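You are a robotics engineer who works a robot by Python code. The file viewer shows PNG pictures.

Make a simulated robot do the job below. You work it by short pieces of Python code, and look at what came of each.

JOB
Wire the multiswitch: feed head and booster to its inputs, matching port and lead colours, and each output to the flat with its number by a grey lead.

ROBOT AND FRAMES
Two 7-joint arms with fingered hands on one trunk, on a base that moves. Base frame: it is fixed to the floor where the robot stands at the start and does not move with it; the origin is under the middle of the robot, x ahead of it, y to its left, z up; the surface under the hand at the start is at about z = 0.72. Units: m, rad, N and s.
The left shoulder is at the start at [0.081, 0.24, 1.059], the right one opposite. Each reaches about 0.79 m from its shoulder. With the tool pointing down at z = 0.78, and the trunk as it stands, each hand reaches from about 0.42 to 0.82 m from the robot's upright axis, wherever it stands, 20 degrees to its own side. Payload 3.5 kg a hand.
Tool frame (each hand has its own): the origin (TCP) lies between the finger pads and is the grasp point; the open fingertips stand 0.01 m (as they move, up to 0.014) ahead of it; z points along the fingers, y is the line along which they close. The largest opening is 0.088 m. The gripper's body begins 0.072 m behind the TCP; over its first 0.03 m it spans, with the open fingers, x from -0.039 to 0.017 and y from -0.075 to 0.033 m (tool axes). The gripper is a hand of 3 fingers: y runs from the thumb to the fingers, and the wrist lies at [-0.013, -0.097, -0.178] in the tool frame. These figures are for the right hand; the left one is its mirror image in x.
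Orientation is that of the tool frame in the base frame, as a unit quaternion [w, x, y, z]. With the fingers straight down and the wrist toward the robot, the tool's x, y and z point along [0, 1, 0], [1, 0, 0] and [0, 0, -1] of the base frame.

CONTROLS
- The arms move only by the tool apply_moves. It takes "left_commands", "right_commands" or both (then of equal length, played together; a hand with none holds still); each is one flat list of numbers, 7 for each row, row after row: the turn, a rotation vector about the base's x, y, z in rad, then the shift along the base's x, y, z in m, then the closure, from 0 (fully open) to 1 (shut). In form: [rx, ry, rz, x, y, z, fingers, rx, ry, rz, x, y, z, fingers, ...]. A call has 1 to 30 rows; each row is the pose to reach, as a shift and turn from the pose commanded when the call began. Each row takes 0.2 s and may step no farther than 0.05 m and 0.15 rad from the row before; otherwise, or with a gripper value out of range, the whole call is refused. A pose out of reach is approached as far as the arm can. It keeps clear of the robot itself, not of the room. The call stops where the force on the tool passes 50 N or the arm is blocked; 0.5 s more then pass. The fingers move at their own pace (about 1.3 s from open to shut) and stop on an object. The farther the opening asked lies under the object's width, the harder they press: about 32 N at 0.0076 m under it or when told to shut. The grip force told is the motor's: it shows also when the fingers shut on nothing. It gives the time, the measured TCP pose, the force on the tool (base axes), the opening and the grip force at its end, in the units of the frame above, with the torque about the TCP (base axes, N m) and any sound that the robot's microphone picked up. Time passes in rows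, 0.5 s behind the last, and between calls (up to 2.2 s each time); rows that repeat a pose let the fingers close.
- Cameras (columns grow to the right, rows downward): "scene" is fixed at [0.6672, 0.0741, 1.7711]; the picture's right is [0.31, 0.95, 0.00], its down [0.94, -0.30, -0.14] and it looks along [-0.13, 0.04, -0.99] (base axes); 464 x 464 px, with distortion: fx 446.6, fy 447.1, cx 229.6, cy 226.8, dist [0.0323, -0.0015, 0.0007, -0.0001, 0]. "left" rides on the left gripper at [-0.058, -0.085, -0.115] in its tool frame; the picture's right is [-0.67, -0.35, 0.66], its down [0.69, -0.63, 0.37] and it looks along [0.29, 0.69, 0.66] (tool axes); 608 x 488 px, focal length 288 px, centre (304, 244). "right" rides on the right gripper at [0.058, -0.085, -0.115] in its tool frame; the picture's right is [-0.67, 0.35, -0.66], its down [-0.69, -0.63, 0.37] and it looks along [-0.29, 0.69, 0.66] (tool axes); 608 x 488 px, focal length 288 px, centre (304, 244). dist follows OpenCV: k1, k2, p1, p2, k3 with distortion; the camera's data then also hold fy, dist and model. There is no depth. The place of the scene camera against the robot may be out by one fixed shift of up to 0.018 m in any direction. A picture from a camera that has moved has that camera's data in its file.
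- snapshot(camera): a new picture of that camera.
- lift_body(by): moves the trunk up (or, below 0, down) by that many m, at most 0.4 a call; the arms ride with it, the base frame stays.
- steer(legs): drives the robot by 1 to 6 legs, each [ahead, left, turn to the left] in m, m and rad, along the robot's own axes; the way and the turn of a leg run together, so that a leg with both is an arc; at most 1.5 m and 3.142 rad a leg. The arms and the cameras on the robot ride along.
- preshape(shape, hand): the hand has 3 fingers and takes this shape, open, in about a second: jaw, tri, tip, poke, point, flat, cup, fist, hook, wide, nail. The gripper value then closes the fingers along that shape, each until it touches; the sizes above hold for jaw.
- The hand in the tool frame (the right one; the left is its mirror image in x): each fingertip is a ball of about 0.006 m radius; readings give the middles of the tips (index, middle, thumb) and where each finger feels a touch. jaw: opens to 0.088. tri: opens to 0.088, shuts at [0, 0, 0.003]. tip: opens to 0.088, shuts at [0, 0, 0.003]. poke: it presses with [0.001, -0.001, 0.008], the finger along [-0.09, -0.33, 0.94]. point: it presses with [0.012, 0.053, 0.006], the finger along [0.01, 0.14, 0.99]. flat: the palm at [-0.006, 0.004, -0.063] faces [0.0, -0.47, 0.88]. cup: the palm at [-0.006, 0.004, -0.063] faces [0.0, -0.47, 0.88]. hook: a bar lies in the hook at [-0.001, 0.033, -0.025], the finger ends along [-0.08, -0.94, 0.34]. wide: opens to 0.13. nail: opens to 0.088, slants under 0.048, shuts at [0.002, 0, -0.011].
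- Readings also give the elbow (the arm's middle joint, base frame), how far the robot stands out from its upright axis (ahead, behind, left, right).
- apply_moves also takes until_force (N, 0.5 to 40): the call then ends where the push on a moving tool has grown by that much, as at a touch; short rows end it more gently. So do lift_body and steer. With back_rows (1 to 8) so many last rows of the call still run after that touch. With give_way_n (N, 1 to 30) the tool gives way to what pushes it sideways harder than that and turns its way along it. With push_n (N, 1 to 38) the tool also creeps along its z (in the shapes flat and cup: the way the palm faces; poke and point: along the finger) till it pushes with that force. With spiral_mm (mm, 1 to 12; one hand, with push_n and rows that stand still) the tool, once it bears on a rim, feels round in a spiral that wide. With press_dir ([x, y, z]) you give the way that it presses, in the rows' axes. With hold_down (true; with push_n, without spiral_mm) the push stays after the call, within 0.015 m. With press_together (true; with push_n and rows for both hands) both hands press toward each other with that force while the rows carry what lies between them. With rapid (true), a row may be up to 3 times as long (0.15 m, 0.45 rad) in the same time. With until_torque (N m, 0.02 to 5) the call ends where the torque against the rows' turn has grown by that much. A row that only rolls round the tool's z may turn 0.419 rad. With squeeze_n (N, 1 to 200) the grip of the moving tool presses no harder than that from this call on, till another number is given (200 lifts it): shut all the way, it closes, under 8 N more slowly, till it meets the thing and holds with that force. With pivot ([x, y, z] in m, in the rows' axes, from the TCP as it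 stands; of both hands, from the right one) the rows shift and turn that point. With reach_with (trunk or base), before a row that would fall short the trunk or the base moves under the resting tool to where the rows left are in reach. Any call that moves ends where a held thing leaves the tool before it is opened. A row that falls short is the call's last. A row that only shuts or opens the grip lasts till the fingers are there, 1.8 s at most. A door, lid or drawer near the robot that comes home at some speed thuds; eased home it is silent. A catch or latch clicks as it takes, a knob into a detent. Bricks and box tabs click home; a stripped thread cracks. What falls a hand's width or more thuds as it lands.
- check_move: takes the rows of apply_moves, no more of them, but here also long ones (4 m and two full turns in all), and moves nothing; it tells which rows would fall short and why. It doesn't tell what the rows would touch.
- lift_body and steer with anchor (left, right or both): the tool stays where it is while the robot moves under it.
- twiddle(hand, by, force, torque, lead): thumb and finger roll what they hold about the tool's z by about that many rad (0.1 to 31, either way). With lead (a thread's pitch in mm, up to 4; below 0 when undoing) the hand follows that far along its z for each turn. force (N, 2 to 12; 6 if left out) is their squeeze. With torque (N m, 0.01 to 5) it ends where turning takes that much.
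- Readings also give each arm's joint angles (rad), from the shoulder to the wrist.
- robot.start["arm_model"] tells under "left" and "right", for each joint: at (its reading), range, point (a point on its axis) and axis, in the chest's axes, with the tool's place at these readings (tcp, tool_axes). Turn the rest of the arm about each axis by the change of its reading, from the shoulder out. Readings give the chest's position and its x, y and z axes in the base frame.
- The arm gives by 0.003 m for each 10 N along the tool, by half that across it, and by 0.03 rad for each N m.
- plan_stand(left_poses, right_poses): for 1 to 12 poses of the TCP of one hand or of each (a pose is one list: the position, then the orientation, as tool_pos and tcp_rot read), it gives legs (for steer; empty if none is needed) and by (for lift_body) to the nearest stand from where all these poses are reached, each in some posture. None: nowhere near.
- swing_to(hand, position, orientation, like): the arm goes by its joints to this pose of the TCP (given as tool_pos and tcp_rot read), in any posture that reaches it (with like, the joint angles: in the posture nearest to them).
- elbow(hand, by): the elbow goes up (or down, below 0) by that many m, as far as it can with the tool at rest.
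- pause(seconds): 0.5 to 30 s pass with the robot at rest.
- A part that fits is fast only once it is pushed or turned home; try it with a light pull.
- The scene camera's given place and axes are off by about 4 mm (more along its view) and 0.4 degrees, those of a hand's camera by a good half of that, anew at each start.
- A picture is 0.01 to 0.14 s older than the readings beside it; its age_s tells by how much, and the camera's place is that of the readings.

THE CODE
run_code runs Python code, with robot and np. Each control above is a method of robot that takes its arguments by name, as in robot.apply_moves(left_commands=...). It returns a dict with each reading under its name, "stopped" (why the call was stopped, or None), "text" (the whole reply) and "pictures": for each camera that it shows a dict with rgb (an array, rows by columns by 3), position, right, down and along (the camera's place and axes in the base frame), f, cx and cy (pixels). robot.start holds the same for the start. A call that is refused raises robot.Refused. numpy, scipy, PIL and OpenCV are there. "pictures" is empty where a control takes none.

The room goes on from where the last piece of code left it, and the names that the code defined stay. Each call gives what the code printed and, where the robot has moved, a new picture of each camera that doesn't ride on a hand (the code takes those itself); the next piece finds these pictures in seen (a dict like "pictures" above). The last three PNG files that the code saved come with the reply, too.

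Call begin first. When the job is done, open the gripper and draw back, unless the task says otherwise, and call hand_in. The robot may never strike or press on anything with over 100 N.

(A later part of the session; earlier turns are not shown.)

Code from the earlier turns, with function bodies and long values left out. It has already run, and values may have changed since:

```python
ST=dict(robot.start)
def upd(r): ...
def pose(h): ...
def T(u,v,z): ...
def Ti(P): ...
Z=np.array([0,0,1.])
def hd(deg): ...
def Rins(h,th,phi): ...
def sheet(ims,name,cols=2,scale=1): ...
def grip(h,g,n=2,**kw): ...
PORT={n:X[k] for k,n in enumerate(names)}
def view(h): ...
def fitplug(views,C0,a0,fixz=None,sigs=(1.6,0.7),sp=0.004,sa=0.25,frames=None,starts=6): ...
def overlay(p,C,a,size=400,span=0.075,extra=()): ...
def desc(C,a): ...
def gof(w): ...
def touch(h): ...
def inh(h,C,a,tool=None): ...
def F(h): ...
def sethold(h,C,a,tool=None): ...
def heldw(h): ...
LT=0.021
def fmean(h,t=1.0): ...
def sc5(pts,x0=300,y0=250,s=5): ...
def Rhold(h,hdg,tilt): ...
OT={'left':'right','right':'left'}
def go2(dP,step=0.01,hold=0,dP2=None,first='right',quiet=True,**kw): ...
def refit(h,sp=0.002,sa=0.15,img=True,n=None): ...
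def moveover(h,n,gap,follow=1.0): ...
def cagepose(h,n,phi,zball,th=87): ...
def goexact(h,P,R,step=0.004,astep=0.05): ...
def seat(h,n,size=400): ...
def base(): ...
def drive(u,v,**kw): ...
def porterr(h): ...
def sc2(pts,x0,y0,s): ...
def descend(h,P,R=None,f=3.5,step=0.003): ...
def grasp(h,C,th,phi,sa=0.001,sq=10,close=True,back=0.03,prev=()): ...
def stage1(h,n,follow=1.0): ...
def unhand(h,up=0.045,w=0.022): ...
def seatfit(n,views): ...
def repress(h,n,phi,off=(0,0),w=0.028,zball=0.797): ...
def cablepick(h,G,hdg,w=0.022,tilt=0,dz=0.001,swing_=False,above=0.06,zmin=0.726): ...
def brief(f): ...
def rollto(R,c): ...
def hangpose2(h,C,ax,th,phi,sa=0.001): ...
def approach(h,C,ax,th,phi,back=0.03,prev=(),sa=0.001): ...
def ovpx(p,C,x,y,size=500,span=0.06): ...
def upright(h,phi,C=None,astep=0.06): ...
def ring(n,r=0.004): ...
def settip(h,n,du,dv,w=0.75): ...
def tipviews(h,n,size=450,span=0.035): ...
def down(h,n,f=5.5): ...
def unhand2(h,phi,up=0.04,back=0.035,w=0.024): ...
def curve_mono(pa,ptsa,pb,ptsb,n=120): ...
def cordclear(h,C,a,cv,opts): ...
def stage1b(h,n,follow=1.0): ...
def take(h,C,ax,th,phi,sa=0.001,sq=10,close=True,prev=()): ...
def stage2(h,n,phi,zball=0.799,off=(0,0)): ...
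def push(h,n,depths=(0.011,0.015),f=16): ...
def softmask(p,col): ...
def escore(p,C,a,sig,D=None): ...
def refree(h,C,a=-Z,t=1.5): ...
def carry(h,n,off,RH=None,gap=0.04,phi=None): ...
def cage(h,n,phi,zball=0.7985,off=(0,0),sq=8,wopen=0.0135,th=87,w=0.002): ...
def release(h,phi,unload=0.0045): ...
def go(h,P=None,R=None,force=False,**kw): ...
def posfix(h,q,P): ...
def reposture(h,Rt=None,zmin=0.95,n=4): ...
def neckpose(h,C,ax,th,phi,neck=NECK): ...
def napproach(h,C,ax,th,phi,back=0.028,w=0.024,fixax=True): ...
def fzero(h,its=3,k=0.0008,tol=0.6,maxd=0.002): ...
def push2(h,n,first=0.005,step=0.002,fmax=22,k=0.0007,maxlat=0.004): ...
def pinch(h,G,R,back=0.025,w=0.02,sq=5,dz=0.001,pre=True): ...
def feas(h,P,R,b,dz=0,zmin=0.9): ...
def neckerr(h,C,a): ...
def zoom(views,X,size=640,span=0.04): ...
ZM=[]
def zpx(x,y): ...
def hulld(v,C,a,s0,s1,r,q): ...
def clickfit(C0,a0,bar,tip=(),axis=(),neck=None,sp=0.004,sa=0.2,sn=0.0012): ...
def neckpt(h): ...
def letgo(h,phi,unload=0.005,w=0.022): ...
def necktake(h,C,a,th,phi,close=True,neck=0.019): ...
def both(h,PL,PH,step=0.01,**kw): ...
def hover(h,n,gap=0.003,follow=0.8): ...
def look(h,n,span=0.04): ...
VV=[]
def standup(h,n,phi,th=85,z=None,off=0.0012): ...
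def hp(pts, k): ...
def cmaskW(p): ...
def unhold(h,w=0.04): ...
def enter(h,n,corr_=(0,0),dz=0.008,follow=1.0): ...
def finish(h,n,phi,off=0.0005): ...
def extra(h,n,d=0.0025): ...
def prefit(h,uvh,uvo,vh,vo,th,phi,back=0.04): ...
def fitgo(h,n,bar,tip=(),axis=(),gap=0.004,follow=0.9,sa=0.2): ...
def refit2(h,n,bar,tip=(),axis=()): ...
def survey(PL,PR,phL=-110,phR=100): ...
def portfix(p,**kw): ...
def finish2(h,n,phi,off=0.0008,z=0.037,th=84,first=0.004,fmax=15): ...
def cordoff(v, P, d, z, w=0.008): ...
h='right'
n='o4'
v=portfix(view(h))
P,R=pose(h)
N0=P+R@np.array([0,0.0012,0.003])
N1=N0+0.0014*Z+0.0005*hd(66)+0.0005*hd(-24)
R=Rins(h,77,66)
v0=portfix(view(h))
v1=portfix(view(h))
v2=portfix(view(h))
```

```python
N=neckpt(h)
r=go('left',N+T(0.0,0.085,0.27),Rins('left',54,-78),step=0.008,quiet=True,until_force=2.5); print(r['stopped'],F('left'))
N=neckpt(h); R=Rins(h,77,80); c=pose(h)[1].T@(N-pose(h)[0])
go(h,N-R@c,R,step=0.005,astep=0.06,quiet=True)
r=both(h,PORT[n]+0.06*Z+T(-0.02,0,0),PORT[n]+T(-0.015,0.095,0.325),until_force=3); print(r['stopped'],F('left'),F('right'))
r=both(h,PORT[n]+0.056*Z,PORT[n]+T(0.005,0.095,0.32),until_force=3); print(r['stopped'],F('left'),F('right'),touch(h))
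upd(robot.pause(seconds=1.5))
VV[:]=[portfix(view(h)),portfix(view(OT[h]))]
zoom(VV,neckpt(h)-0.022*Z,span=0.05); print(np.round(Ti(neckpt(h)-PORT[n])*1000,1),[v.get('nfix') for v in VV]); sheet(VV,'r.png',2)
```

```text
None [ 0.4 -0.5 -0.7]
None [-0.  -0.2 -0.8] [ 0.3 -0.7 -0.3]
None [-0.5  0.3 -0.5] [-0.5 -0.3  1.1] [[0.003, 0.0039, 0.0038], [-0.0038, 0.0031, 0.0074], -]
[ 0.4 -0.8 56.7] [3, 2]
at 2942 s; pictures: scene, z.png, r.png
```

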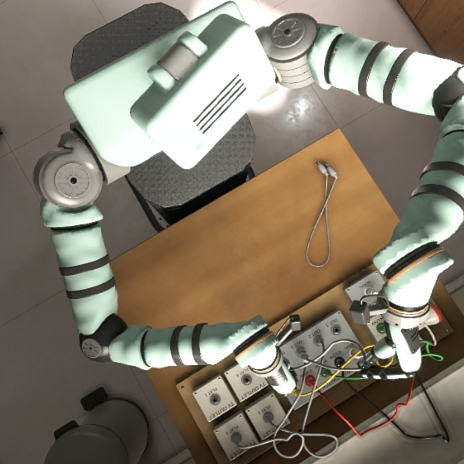

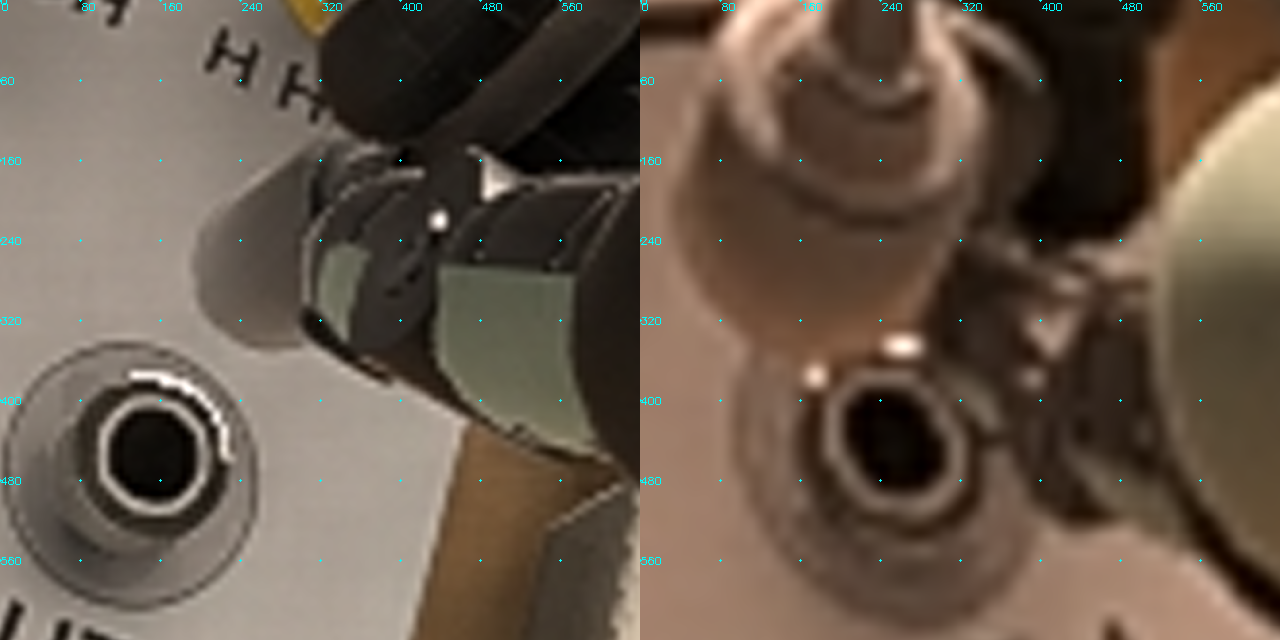

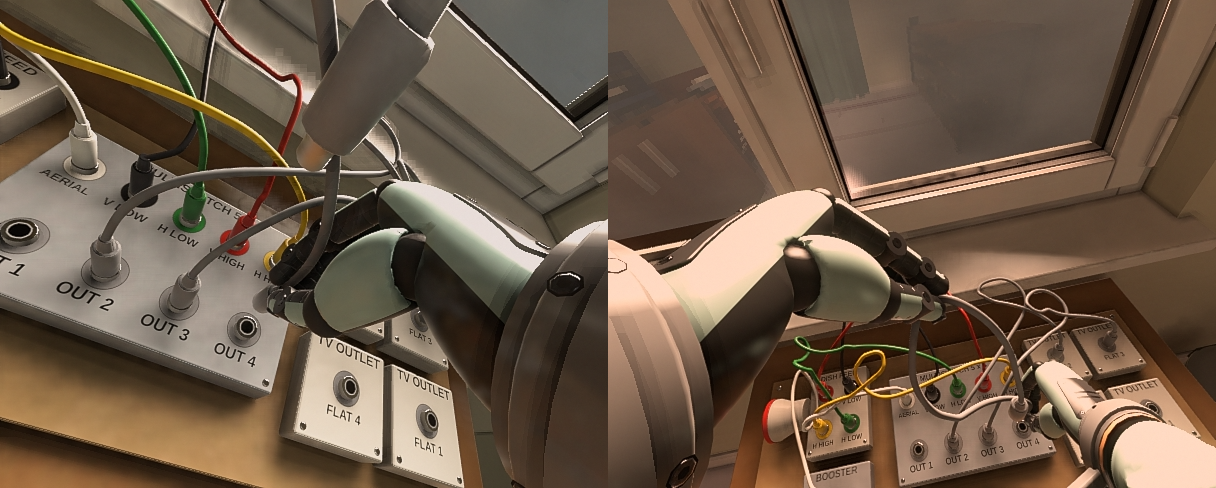

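```python
N=neckpt(h)
r=go('left',N+T(0.04,0.06,0.283),Rins('left',52,-80),step=0.005,quiet=True,until_force=2.5); print(r['stopped'],F('left'),F('right'),touch(h),ST['right_finger_force'])
upd(robot.pause(seconds=1.5))
VV[:]=[portfix(view(h)),portfix(view(OT[h]))]
zoom(VV,neckpt(h)-0.022*Z,span=0.05); print(np.round(Ti(neckpt(h)-PORT[n])*1000,1),[v.get('nfix') for v in VV]); sheet(VV,'r.png',2)
```

```text
None [-0.5 -0.3 -0.2] [0.1 0.2 0.2] [[0.0029, 0.0048, 0.0042], [-0.0037, 0.0032, 0.0089], -] 0.8
[ 0.4 -1.  56.7] [3, None]
at 2948 s; pictures: scene, z.png, r.png
```

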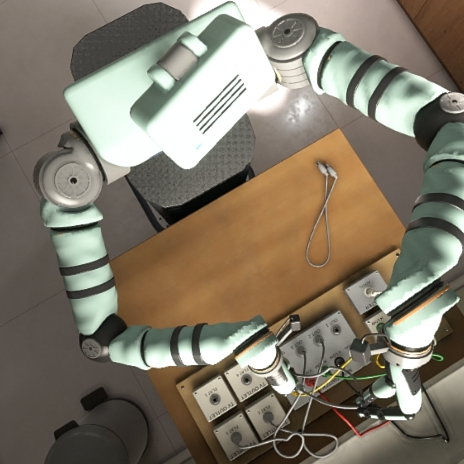

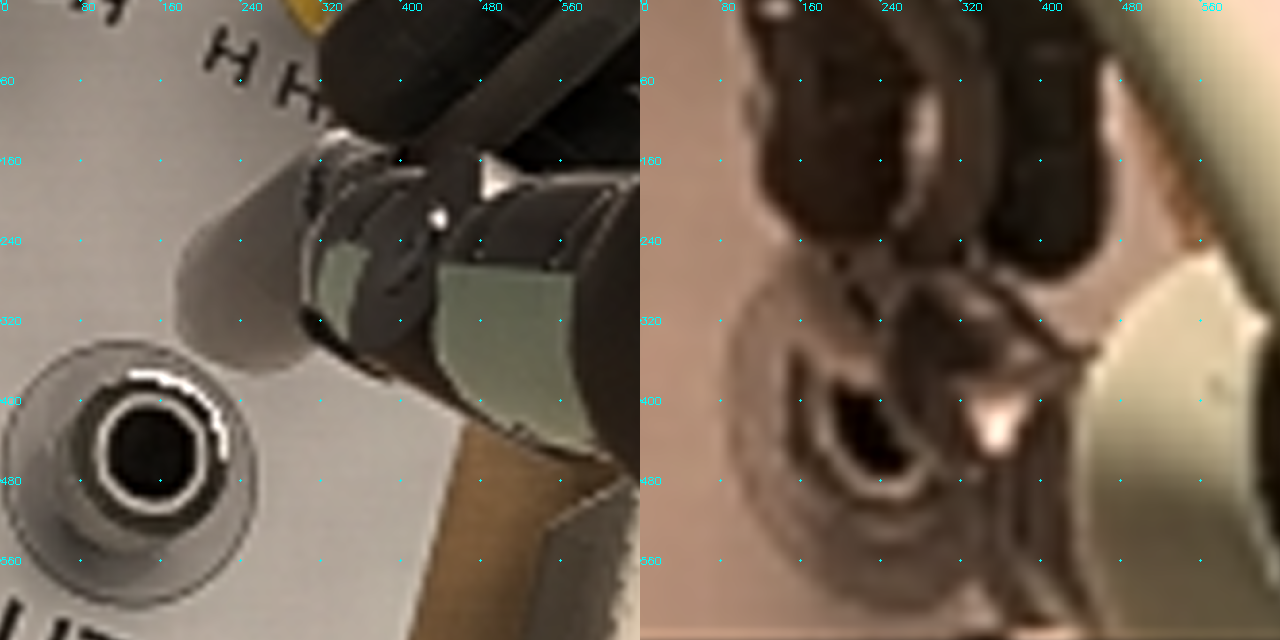

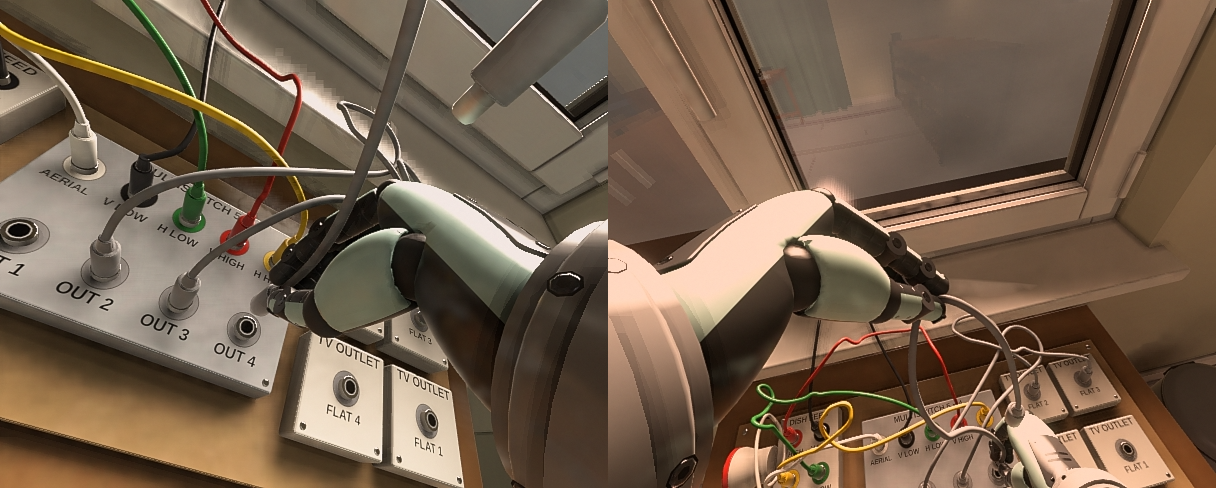

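```python
bar=[(315,148),(270,180),(215,225),(182,270),(178,310),(195,350),(230,372),(275,370),(310,345)]
C3,a3=clickfit(neckpt(h)-0.02*Z,-Z,bar,sa=0.3,sp=0.004,neck=neckpt(h)+T(0.001,0.001,-0.002),sn=0.0015)
print(inh(h,C3,a3),np.round(Ti(C3-0.018*a3-neckpt(h))*1000,1),np.round(Ti(C3+LT*a3-PORT[n])*1000,1))
sheet([overlay(v,C3,a3,560,0.05) for v in VV],'r.png',2)
```

```text
C [ 0.8609 -0.0405  0.7972] head 12.8 pitch -81.7 rms 1.42 tip sd [1.3 0.6 1.6]
inhand c [-1.3  3.3 23.8] th 80.5 yaw 7.8 [ 1.3  1.9 -2.9] [ 7.2  2.2 15.2]
at 2948 s; pictures: r.png
```

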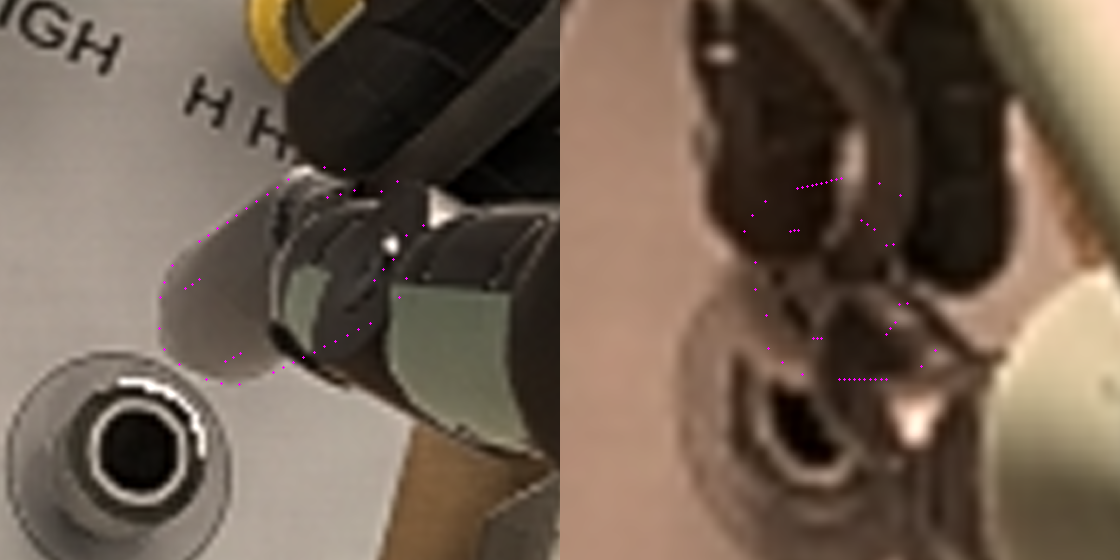

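```python
sethold(h,C3,a3); hover(h,n,0.004,follow=1.0)
C,a=heldw(h); sheet([overlay(v,C,a,400,0.05) for v in VV],'r.png',2)
```

```text
(array([0. , 0.4, 4.1]), 8.3) [ 0.3 -0.4  0.2] [ 0.2 -0.   0.2] [[0.0028, 0.0039, 0.004], [-0.0035, 0.0035, 0.0095], -]
at 2954 s; pictures: scene, z.png, r.png
```

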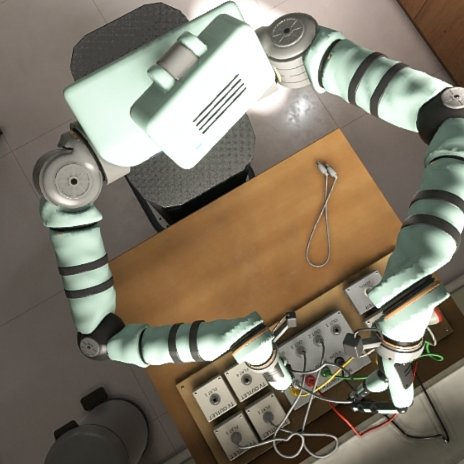

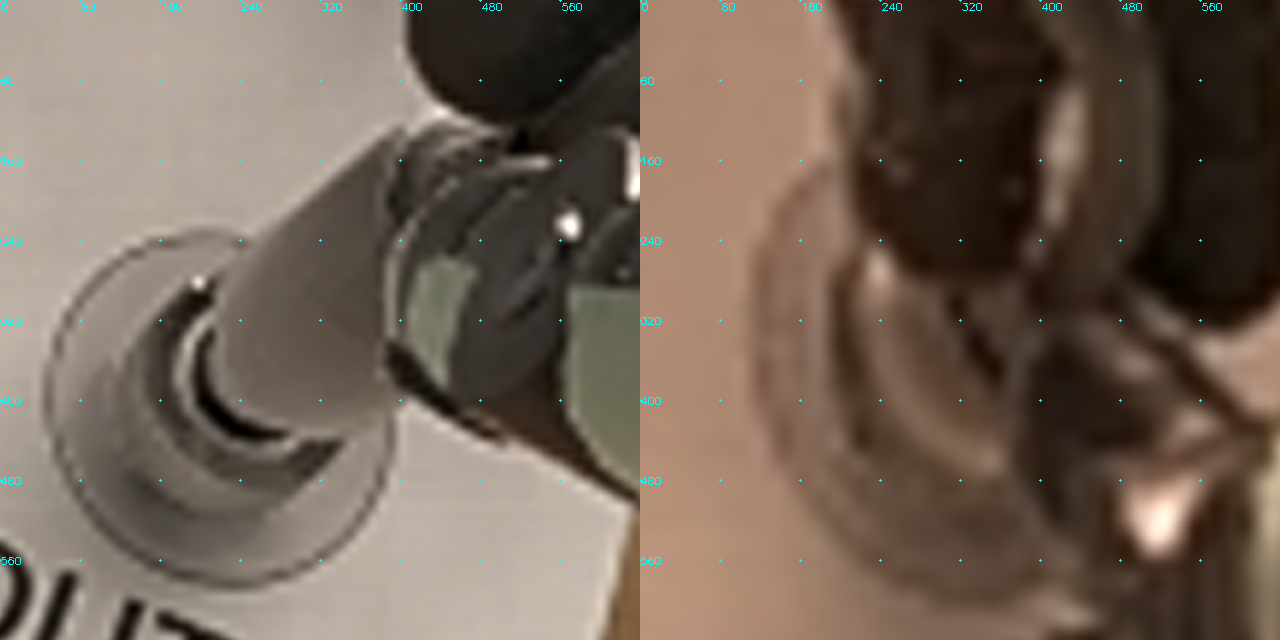

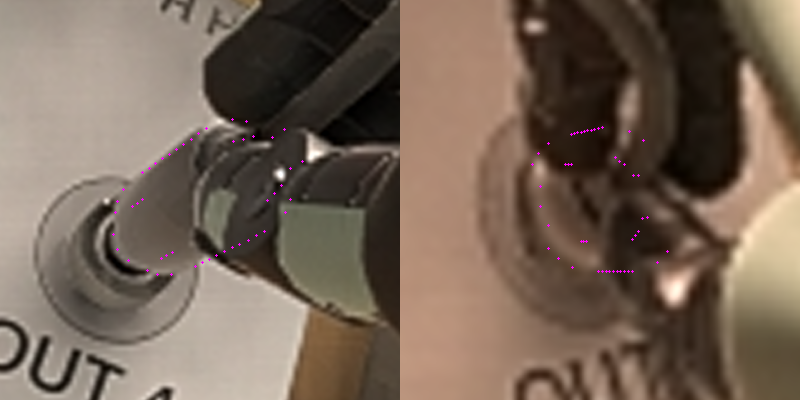

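```python
bar=[(395,135),(340,178),(280,228),(235,278),(215,330),(225,385),(260,420),(310,435),(365,428),(862,290),(868,345),(890,400),(935,445),(985,468)]
e=refit2(h,n,bar)
C,a=heldw(h); sheet([overlay(v,C,a,560,0.04) for v in VV],'r.png',2)
```

```text
C [ 0.8545 -0.0425  0.7831] head -7.5 pitch -79.4 rms 0.84 tip sd [0.7 0.4 1.1]
tip [ 1.7 -1.1  1.2] inhand c [-2.2  4.2 26.7] th 77.8 yaw 10.8 [ 1.3  2.6 -6. ]
at 2954 s; pictures: r.png
```

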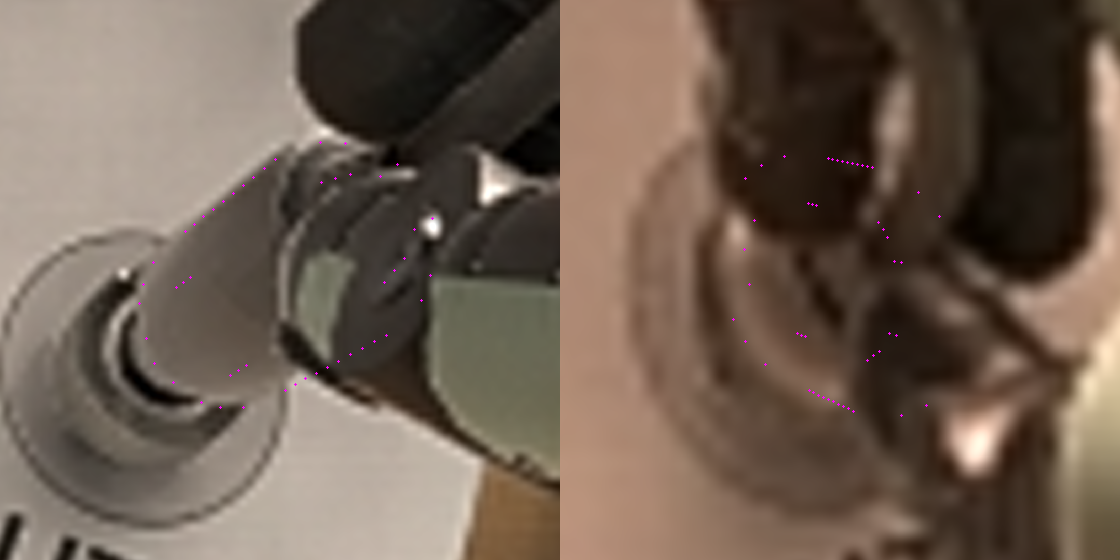

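```python
enter(h,n,(-0.5,0.3),0.003)
```

```text
(array([ 1.6, -0.5, -1.2]), 10.6) [] [-7.1 -2.8 43.2] [-0.8 -0.1  0.2] [[0.0034, 0.0029, 0.0051], [-0.0038, 0.0029, 0.0085], [0.001, -0.0014, 0.0031]]
at 2960 s; pictures: scene, z.png
```

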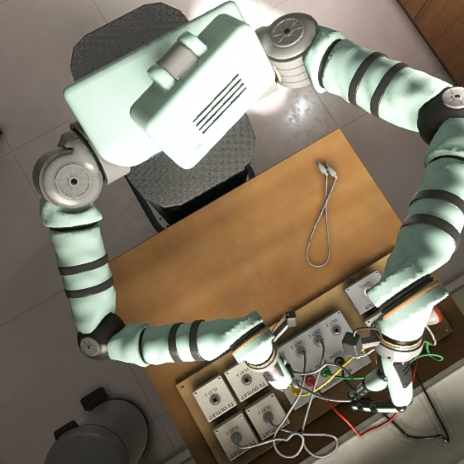

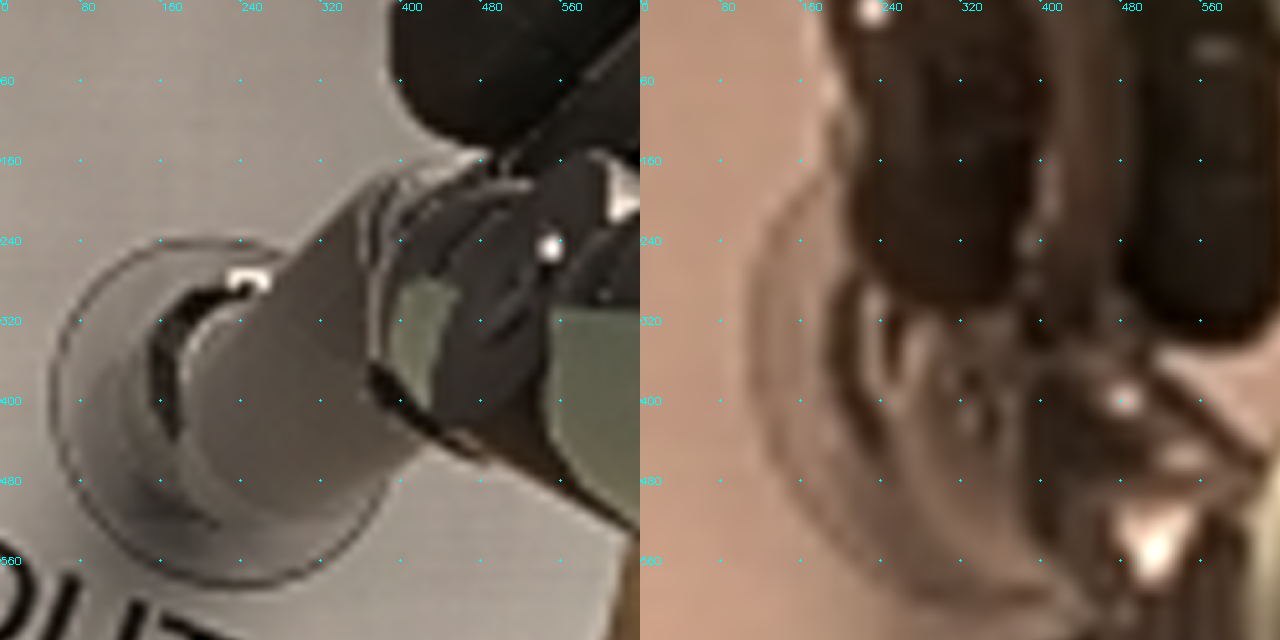

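```python
bar=[(375,185),(320,235),(265,290),(215,335),(187,385),(190,450),(225,500),(275,520),(330,510),(400,470),(900,400),(905,460),(935,520),(985,568),(1030,590)]
C3,a3=clickfit(neckpt(h)-0.02*Z,-Z,bar,sa=0.3,sp=0.004,neck=neckpt(h)+T(0.001,0.001,-0.002),sn=0.001)
print(inh(h,C3,a3),np.round(Ti(C3-0.018*a3-neckpt(h))*1000,1),np.round(Ti(C3+LT*a3-PORT[n])*1000,1),ST['right_finger_force'],ST['right_fingertips'])
sheet([overlay(v,C3,a3,560,0.05) for v in VV],'r.png',2)
```

```text
C [ 0.8506 -0.0429  0.7836] head 84.0 pitch -88.5 rms 1.00 tip sd [0.7 0.3 0.9]
inhand c [-3.   0.4 23.7] th 78.6 yaw -0.0 [ 0.9  1.4 -2.9] [-6.1 -0.3  1.3] 1.1 [[0.0064, 0.0073, 0.0041], [-0.0082, 0.0048, 0.0027], [0.0003, -0.0074, 0.0023]]
at 2960 s; pictures: r.png
```

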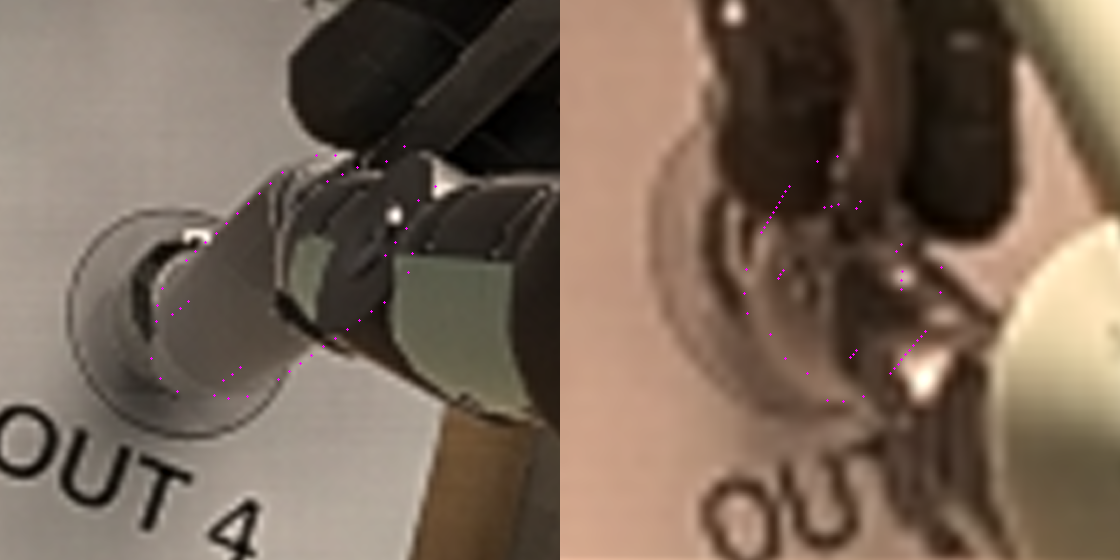

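```python
sethold(h,C3,a3); hover(h,n,0.003,follow=1.0)
C,a=heldw(h); sheet([overlay(v,C,a,400,0.05) for v in VV],'r.png',2)
```

```text
(array([-1. ,  0.4,  2.3]), 1.6) [ 0.1 -0.4  0.6] [ 0.3 -0.6  0.1] [[0.002, 0.0022, 0.0047], [-0.0039, 0.0025, 0.0092], [0.0002, -0.0017, 0.0042]]
at 2964 s; pictures: scene, z.png, r.png
```

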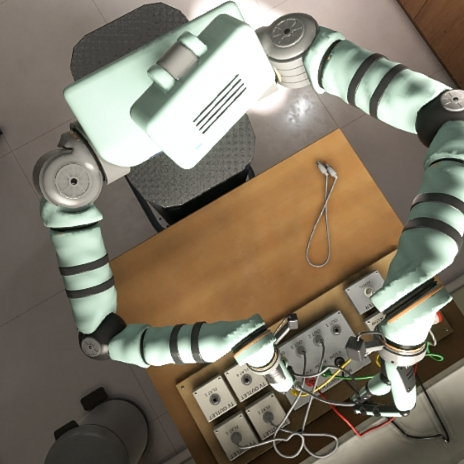

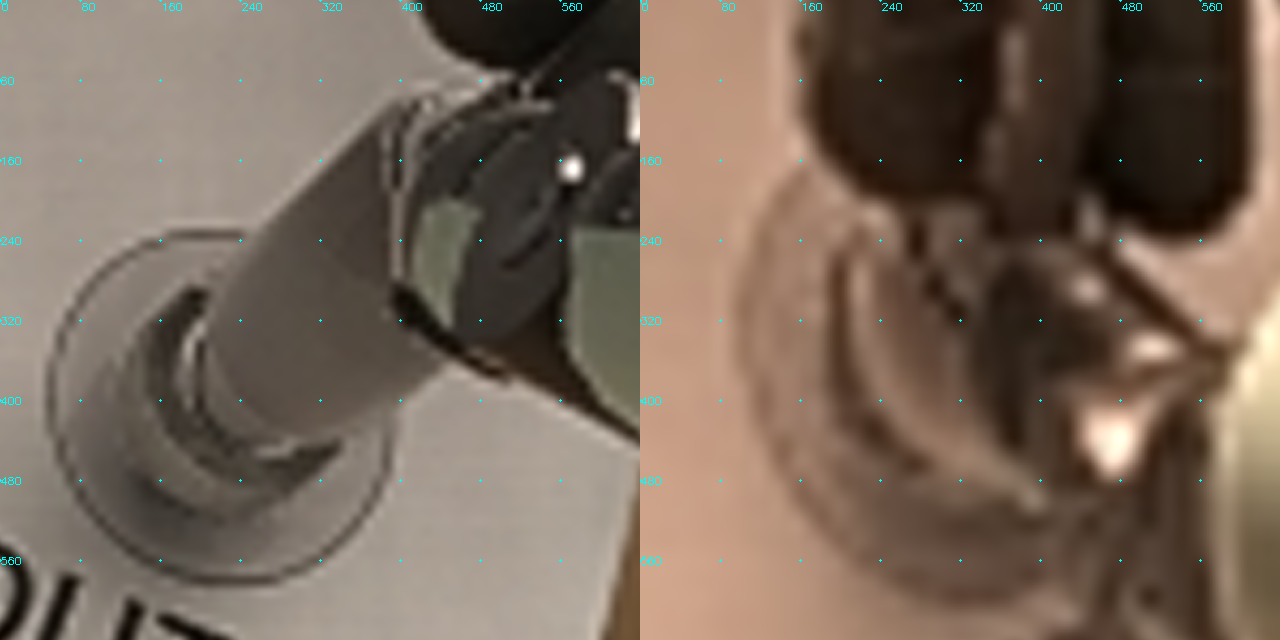

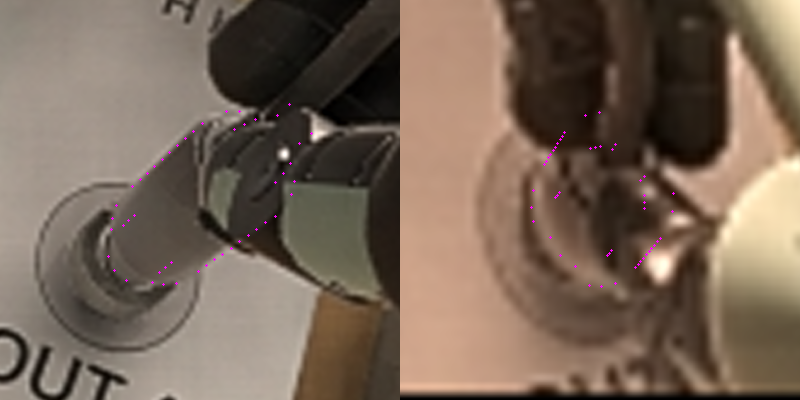

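```python
enter(h,n,(1.5,-0.3),0.007)
```

```text
right T [ 0.8573 -0.045   0.8031] F [ 0.1 -0.2  0.7] w 0.0022 gf 0.9 q [ 1.36  0.67 -0.76  1.72  1.22 -1.84  1.89] el [ 0.61 -0.31  0.89] stop stopped in row 7 (right hand): the force on the tool changed by as much as was asked; the commanded pose now lies on the row's line, as far along as the tool got
(array([ 1.5, -0.1, -2.9]), 1.6) [] [ 0.7 -2.  39.1] [-0.8  0.3 -0.3] [[0.0034, 0.004, 0.0029], [-0.0038, 0.0018, 0.009], [0.0015, -0.0009, 0.0025]]
at 2968 s; pictures: scene, z.png
```

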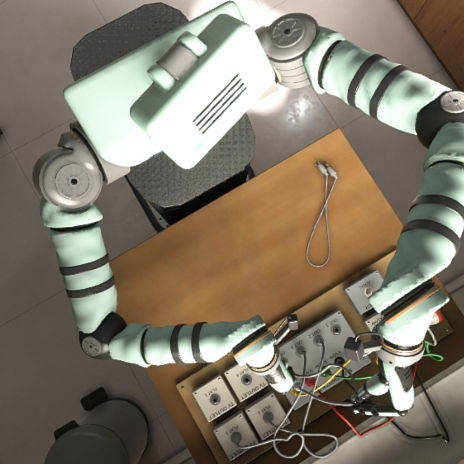

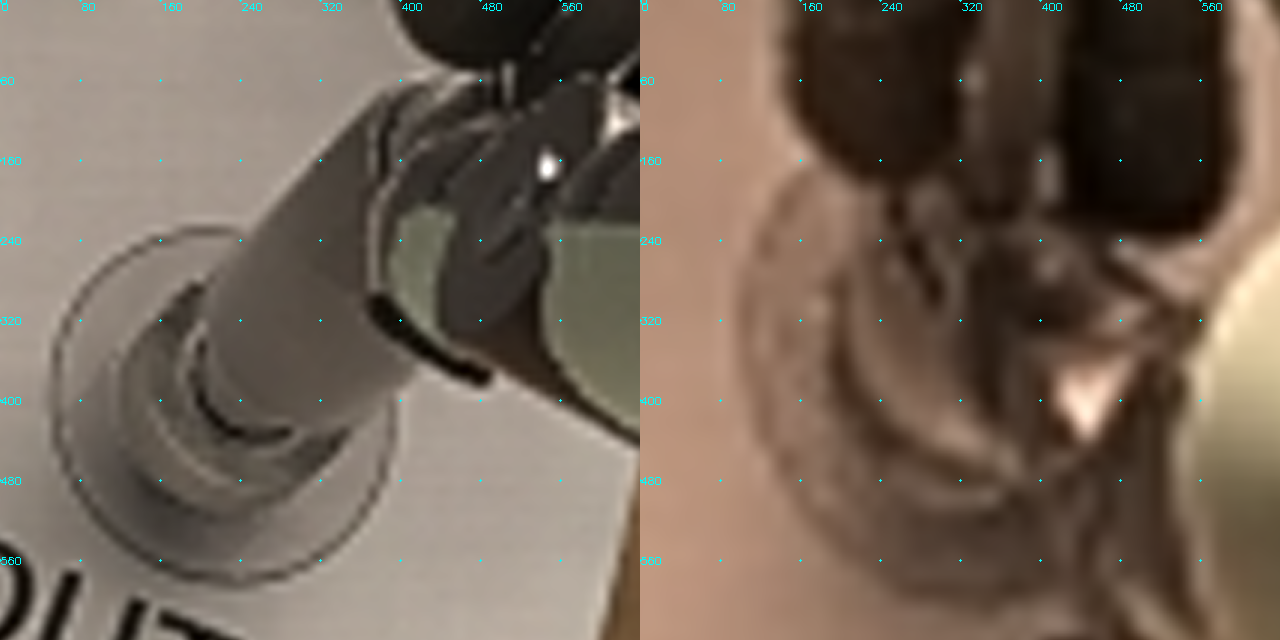

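```python
ok=finish2(h,n,80,off=0.0,z=0.0375)
```

```text
neck [ 1.3 -2.3 39.7]
neck [-0.6  0.1 37.3] [ 0.1 -0.3  2. ] [[0.0036, 0.0038, 0.0029], [-0.0055, 0.0035, 0.0084], [0.0014, -0.0023, 0.0039]] 0.8
z 0.7984 [-0.1 -1.   7.5] [] None [[0.0039, 0.003, 0.003], [-0.0054, 0.0021, 0.0079], [-0.0006, -0.0023, 0.0035]]
z 0.7983 [ 0.4 -1.5  9. ] [] None [[0.0039, 0.0027, 0.0029], [-0.005, 0.0007, 0.0084], [-0.0004, -0.0025, 0.0036]]
z 0.7978 [ 0.  -1.3 11.4] [] None [[0.0025, 0.0037, 0.0021], [-0.0062, -0.0005, 0.0073], [0.0, -0.0028, 0.0046]]
z 0.7938 [-0.6 -1.1  7.7] ['heard: snap'] None [[0.0026, 0.003, 0.0032], [-0.0056, -0.0003, 0.0055], [-0.001, -0.0031, 0.0043]]
True [-1.8  0.3 30.4]
at 2977 s; pictures: scene, z.png
```

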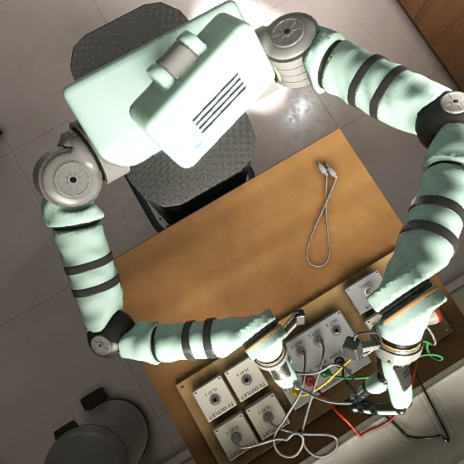

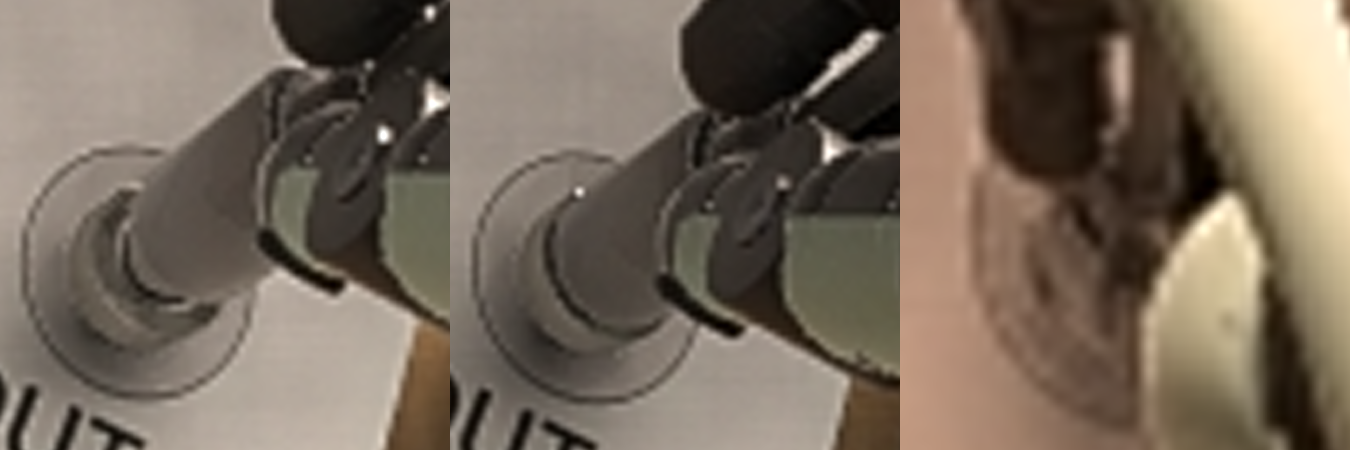

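```python
extra(h,n); letgo(h,80,unload=0.007)
go('right',T(0.84,-0.11,0.85),Rins('right',76,80),step=0.012,quiet=True)
go('right',T(0.77,-0.21,0.885),Rins('right',68,80),step=0.02,quiet=True)
r=go('left',T(0.805,-0.045,1.03),Rins('left',56,-72),step=0.008,quiet=True,until_force=2.5); print(r['stopped'],F('left'))
upd(robot.pause(seconds=5))
vL=portfix(view('left')); vR=portfix(view('right'))
sheet([vL,vR],'r.png',2)
```

```text
extra [-1.  -0.4 10.7] [-3.3 -0.  29.4] []
letgo None [-0.5  0.7 -0.1] [ 0.1  0.6 -1. ] None []
None [ 0.2 -0.2  0.3]
at 3001 s; pictures: scene, r.png
```

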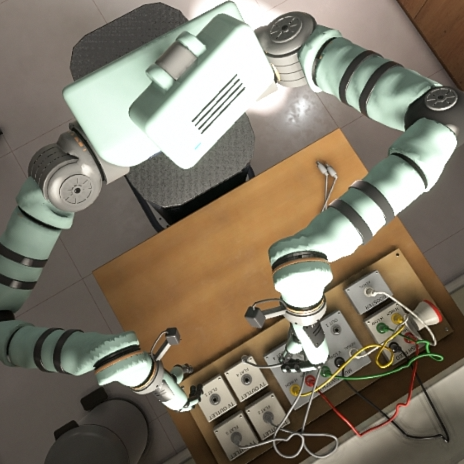

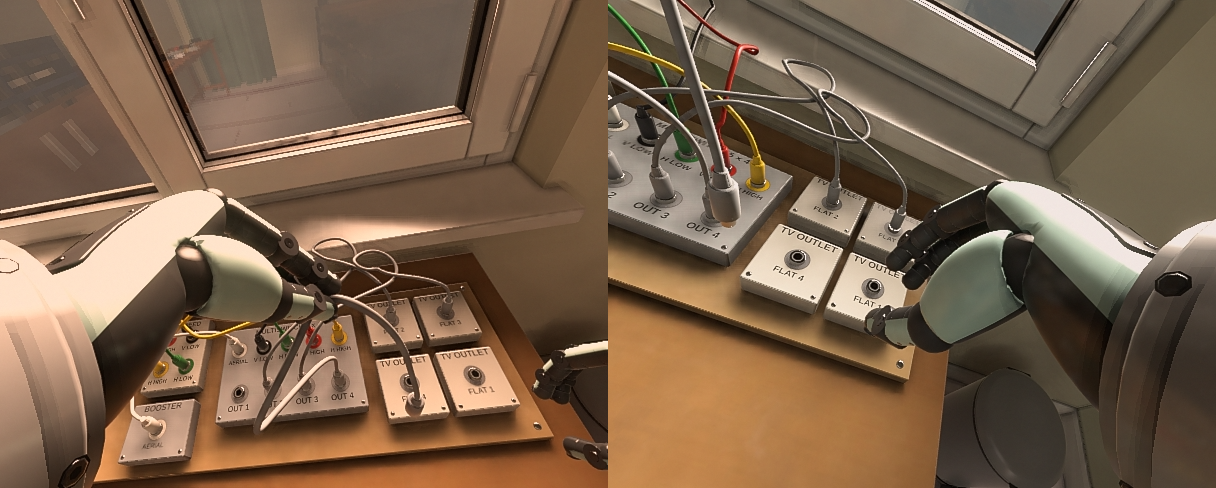

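```python
C,a=prefit('right',(725-608,200),(416,403),vR,vL,76,80)
```

```text
[ 0.7914 -0.1075  0.8748] [[2.0, -1.0], [-0.4, 1.3]]
1 1
C [ 0.7907 -0.1063  0.8744] head -7.3 pitch -87.0 6.7
at 3004 s; pictures: scene, r.png
```

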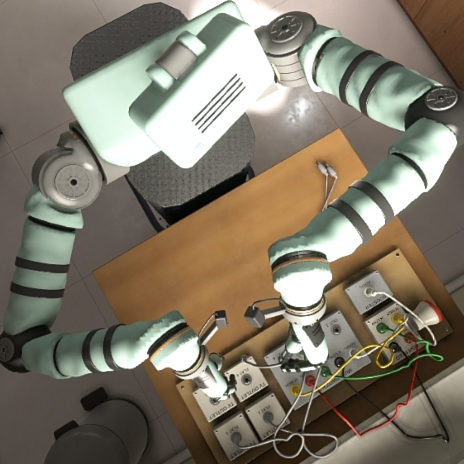

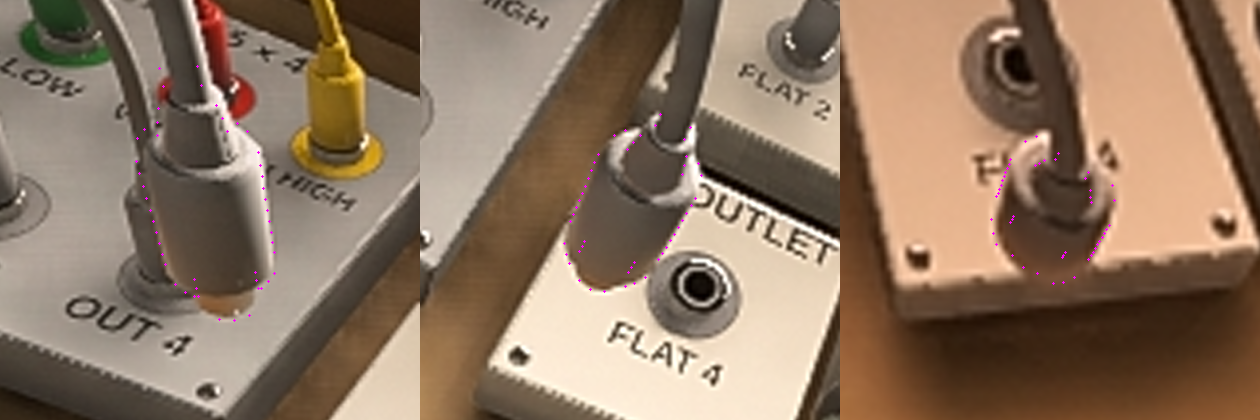

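```python
vs=[z[0] for z in ZM]
C,a,sc=fitplug(vs,C,-Z,starts=6,sp=0.003,sa=0.1); print(desc(C,a),sc)
def necktake2(h,N1,th,phi):
    R=Rins(h,th,phi); P=N1-R@np.array([0,0.0012,0.003])
    go(h,P-0.02*hd(phi),R,g=gof(0.022),step=0.012,quiet=True)
    go(h,P,R,step=0.004,astep=0.05,hold=3,quiet=True)
    v0=portfix(view(h)); w0=portfix(view(OT[h]))
    grip(h,gof(0.008),n=3); grip(h,gof(0.002),n=4,squeeze_n=7); print(ST[h+'_gripper_width'],ST[h+'_finger_force'],touch(h),ST[h+'_fingertips'])
    v2=portfix(view(h)); w2=portfix(view(OT[h]))
    sethold(h,neckpt(h)-0.019*Z,-Z)
    sheet([overlay(x,N1-0.019*Z,-Z,350,0.05) for x in (v0,w0,v2,w2)],'r.png',4)
necktake2(h,C-0.0188*a,77,80)
```

```text
C [ 0.7906 -0.1063  0.8749] head -3.1 pitch -87.2 6.250946113625669
0.0069 4.5 [[0.0042, 0.0049, 0.0024], [-0.004, 0.0035, 0.007], [0.0011, -0.0006, 0.0032]] [[0.0069, 0.0075, 0.0029], [-0.0083, 0.0064, 0.0027], [-0.0001, -0.006, 0.0014]]
at 3010 s; pictures: scene, r.png
```

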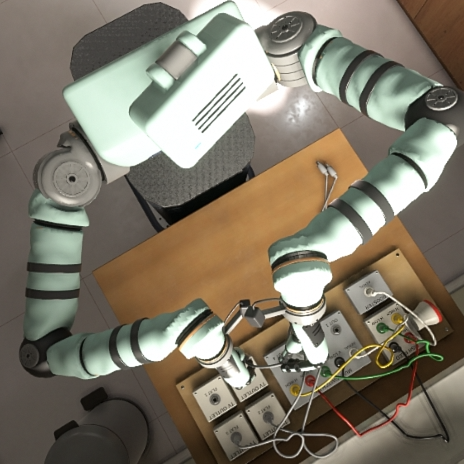

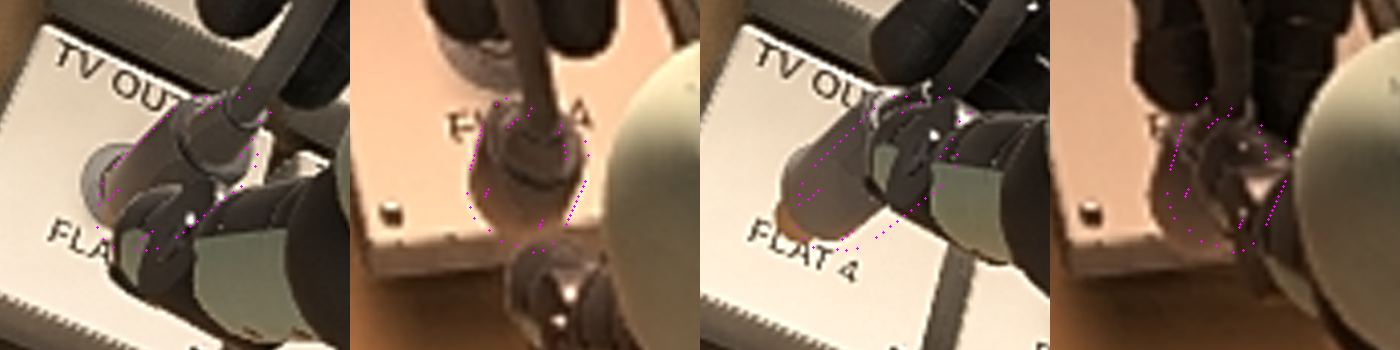

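```python
n='f4'
r=both(h,PORT[n]+0.08*Z+T(-0.01,0,0),PORT[n]+T(0.008,0.072,0.205),until_force=3); print(r['stopped'],F('left'),F('right'))
r=both(h,PORT[n]+0.056*Z,PORT[n]+T(0.016,0.072,0.181),until_force=3); print(r['stopped'],F('left'),F('right'),touch(h))
upd(robot.pause(seconds=1.5))
VV[:]=[portfix(view(h)),portfix(view(OT[h]))]
zoom(VV,neckpt(h)-0.022*Z,span=0.05); print(np.round(Ti(neckpt(h)-PORT[n])*1000,1),[v.get('nfix') for v in VV]); sheet(VV,'r.png',2)
```

```text
None [ 0.1  0.4 -0.1] [-0.6 -0.4  0. ]
None [ 0.4 -0.2  0. ] [ 0.4  0.2 -0.1] [[0.0021, 0.0056, 0.0033], [-0.0034, 0.0036, 0.0044], [-0.0004, -0.0001, 0.0029]]
[-0.5 -1.2 56.5] [1, 1]
at 3017 s; pictures: scene, z.png, r.png
```

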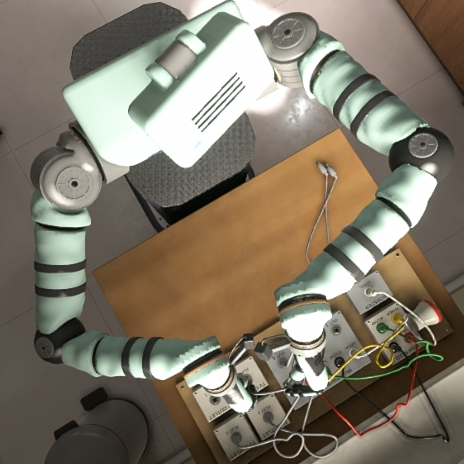

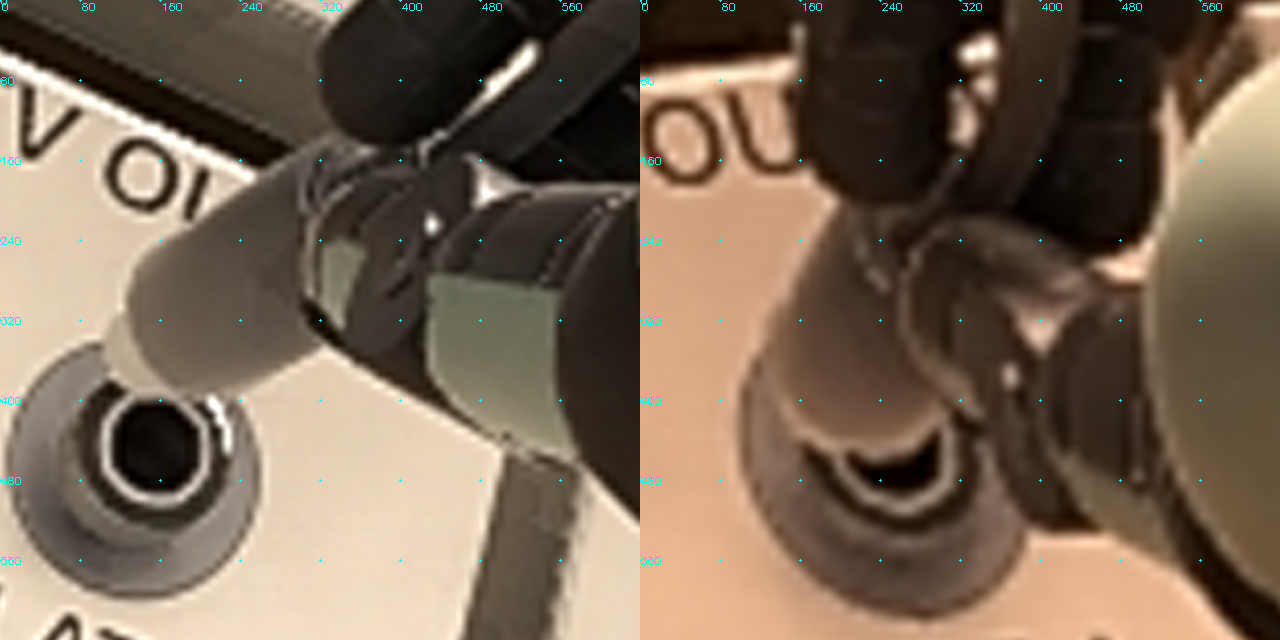

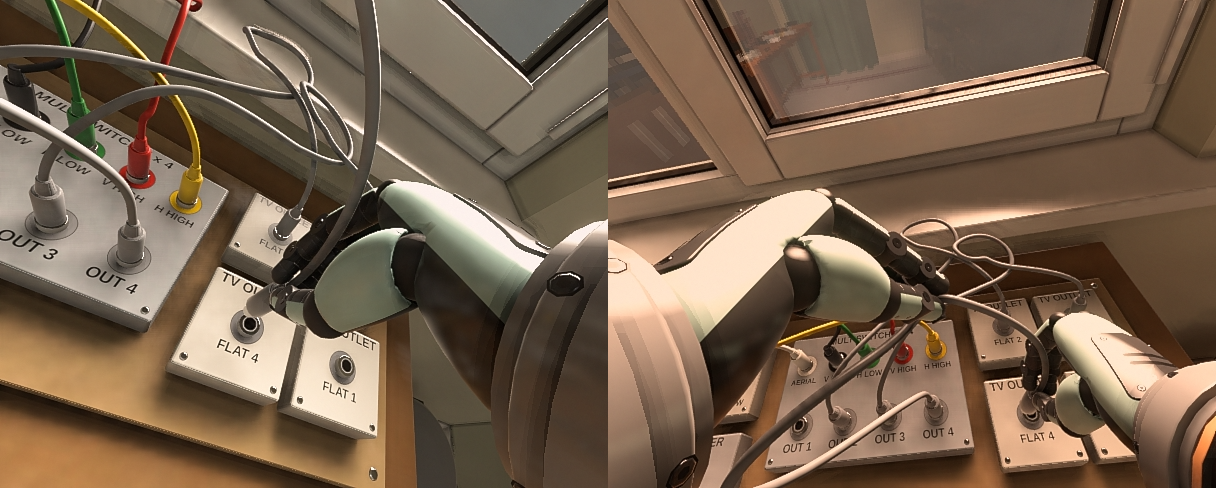

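```python
bar=[(325,148),(270,180),(210,215),(150,255),(128,300),(138,345),(165,380),(210,397),(265,378),(320,350),(838,208),(810,255),(780,315),(772,365),(795,415),(845,445),(900,440),(940,415)]
tip=[(115,322),(104,350),(120,380),(155,392)]
fitgo(h,n,bar,tip=tip,gap=0.003)
```

```text
C [ 0.8473 -0.1262  0.7983] head 93.9 pitch -78.5 rms 1.31 tip sd [0.5 0.3 0.9]
inhand c [-0.6  1.4 21.8] th 87.8 yaw -2.6 [ 1.4  0.7 -1.6]
(array([-1.1,  0.4,  2.6]), 11.5) [-1.  -0.1 -0.4] [-0.2  0.9  0.1] [[0.0024, 0.005, 0.0034], [-0.0024, 0.0043, 0.0045], [0.0, -0.0001, 0.002]]
at 3019 s; pictures: scene, z.png, r.png
```

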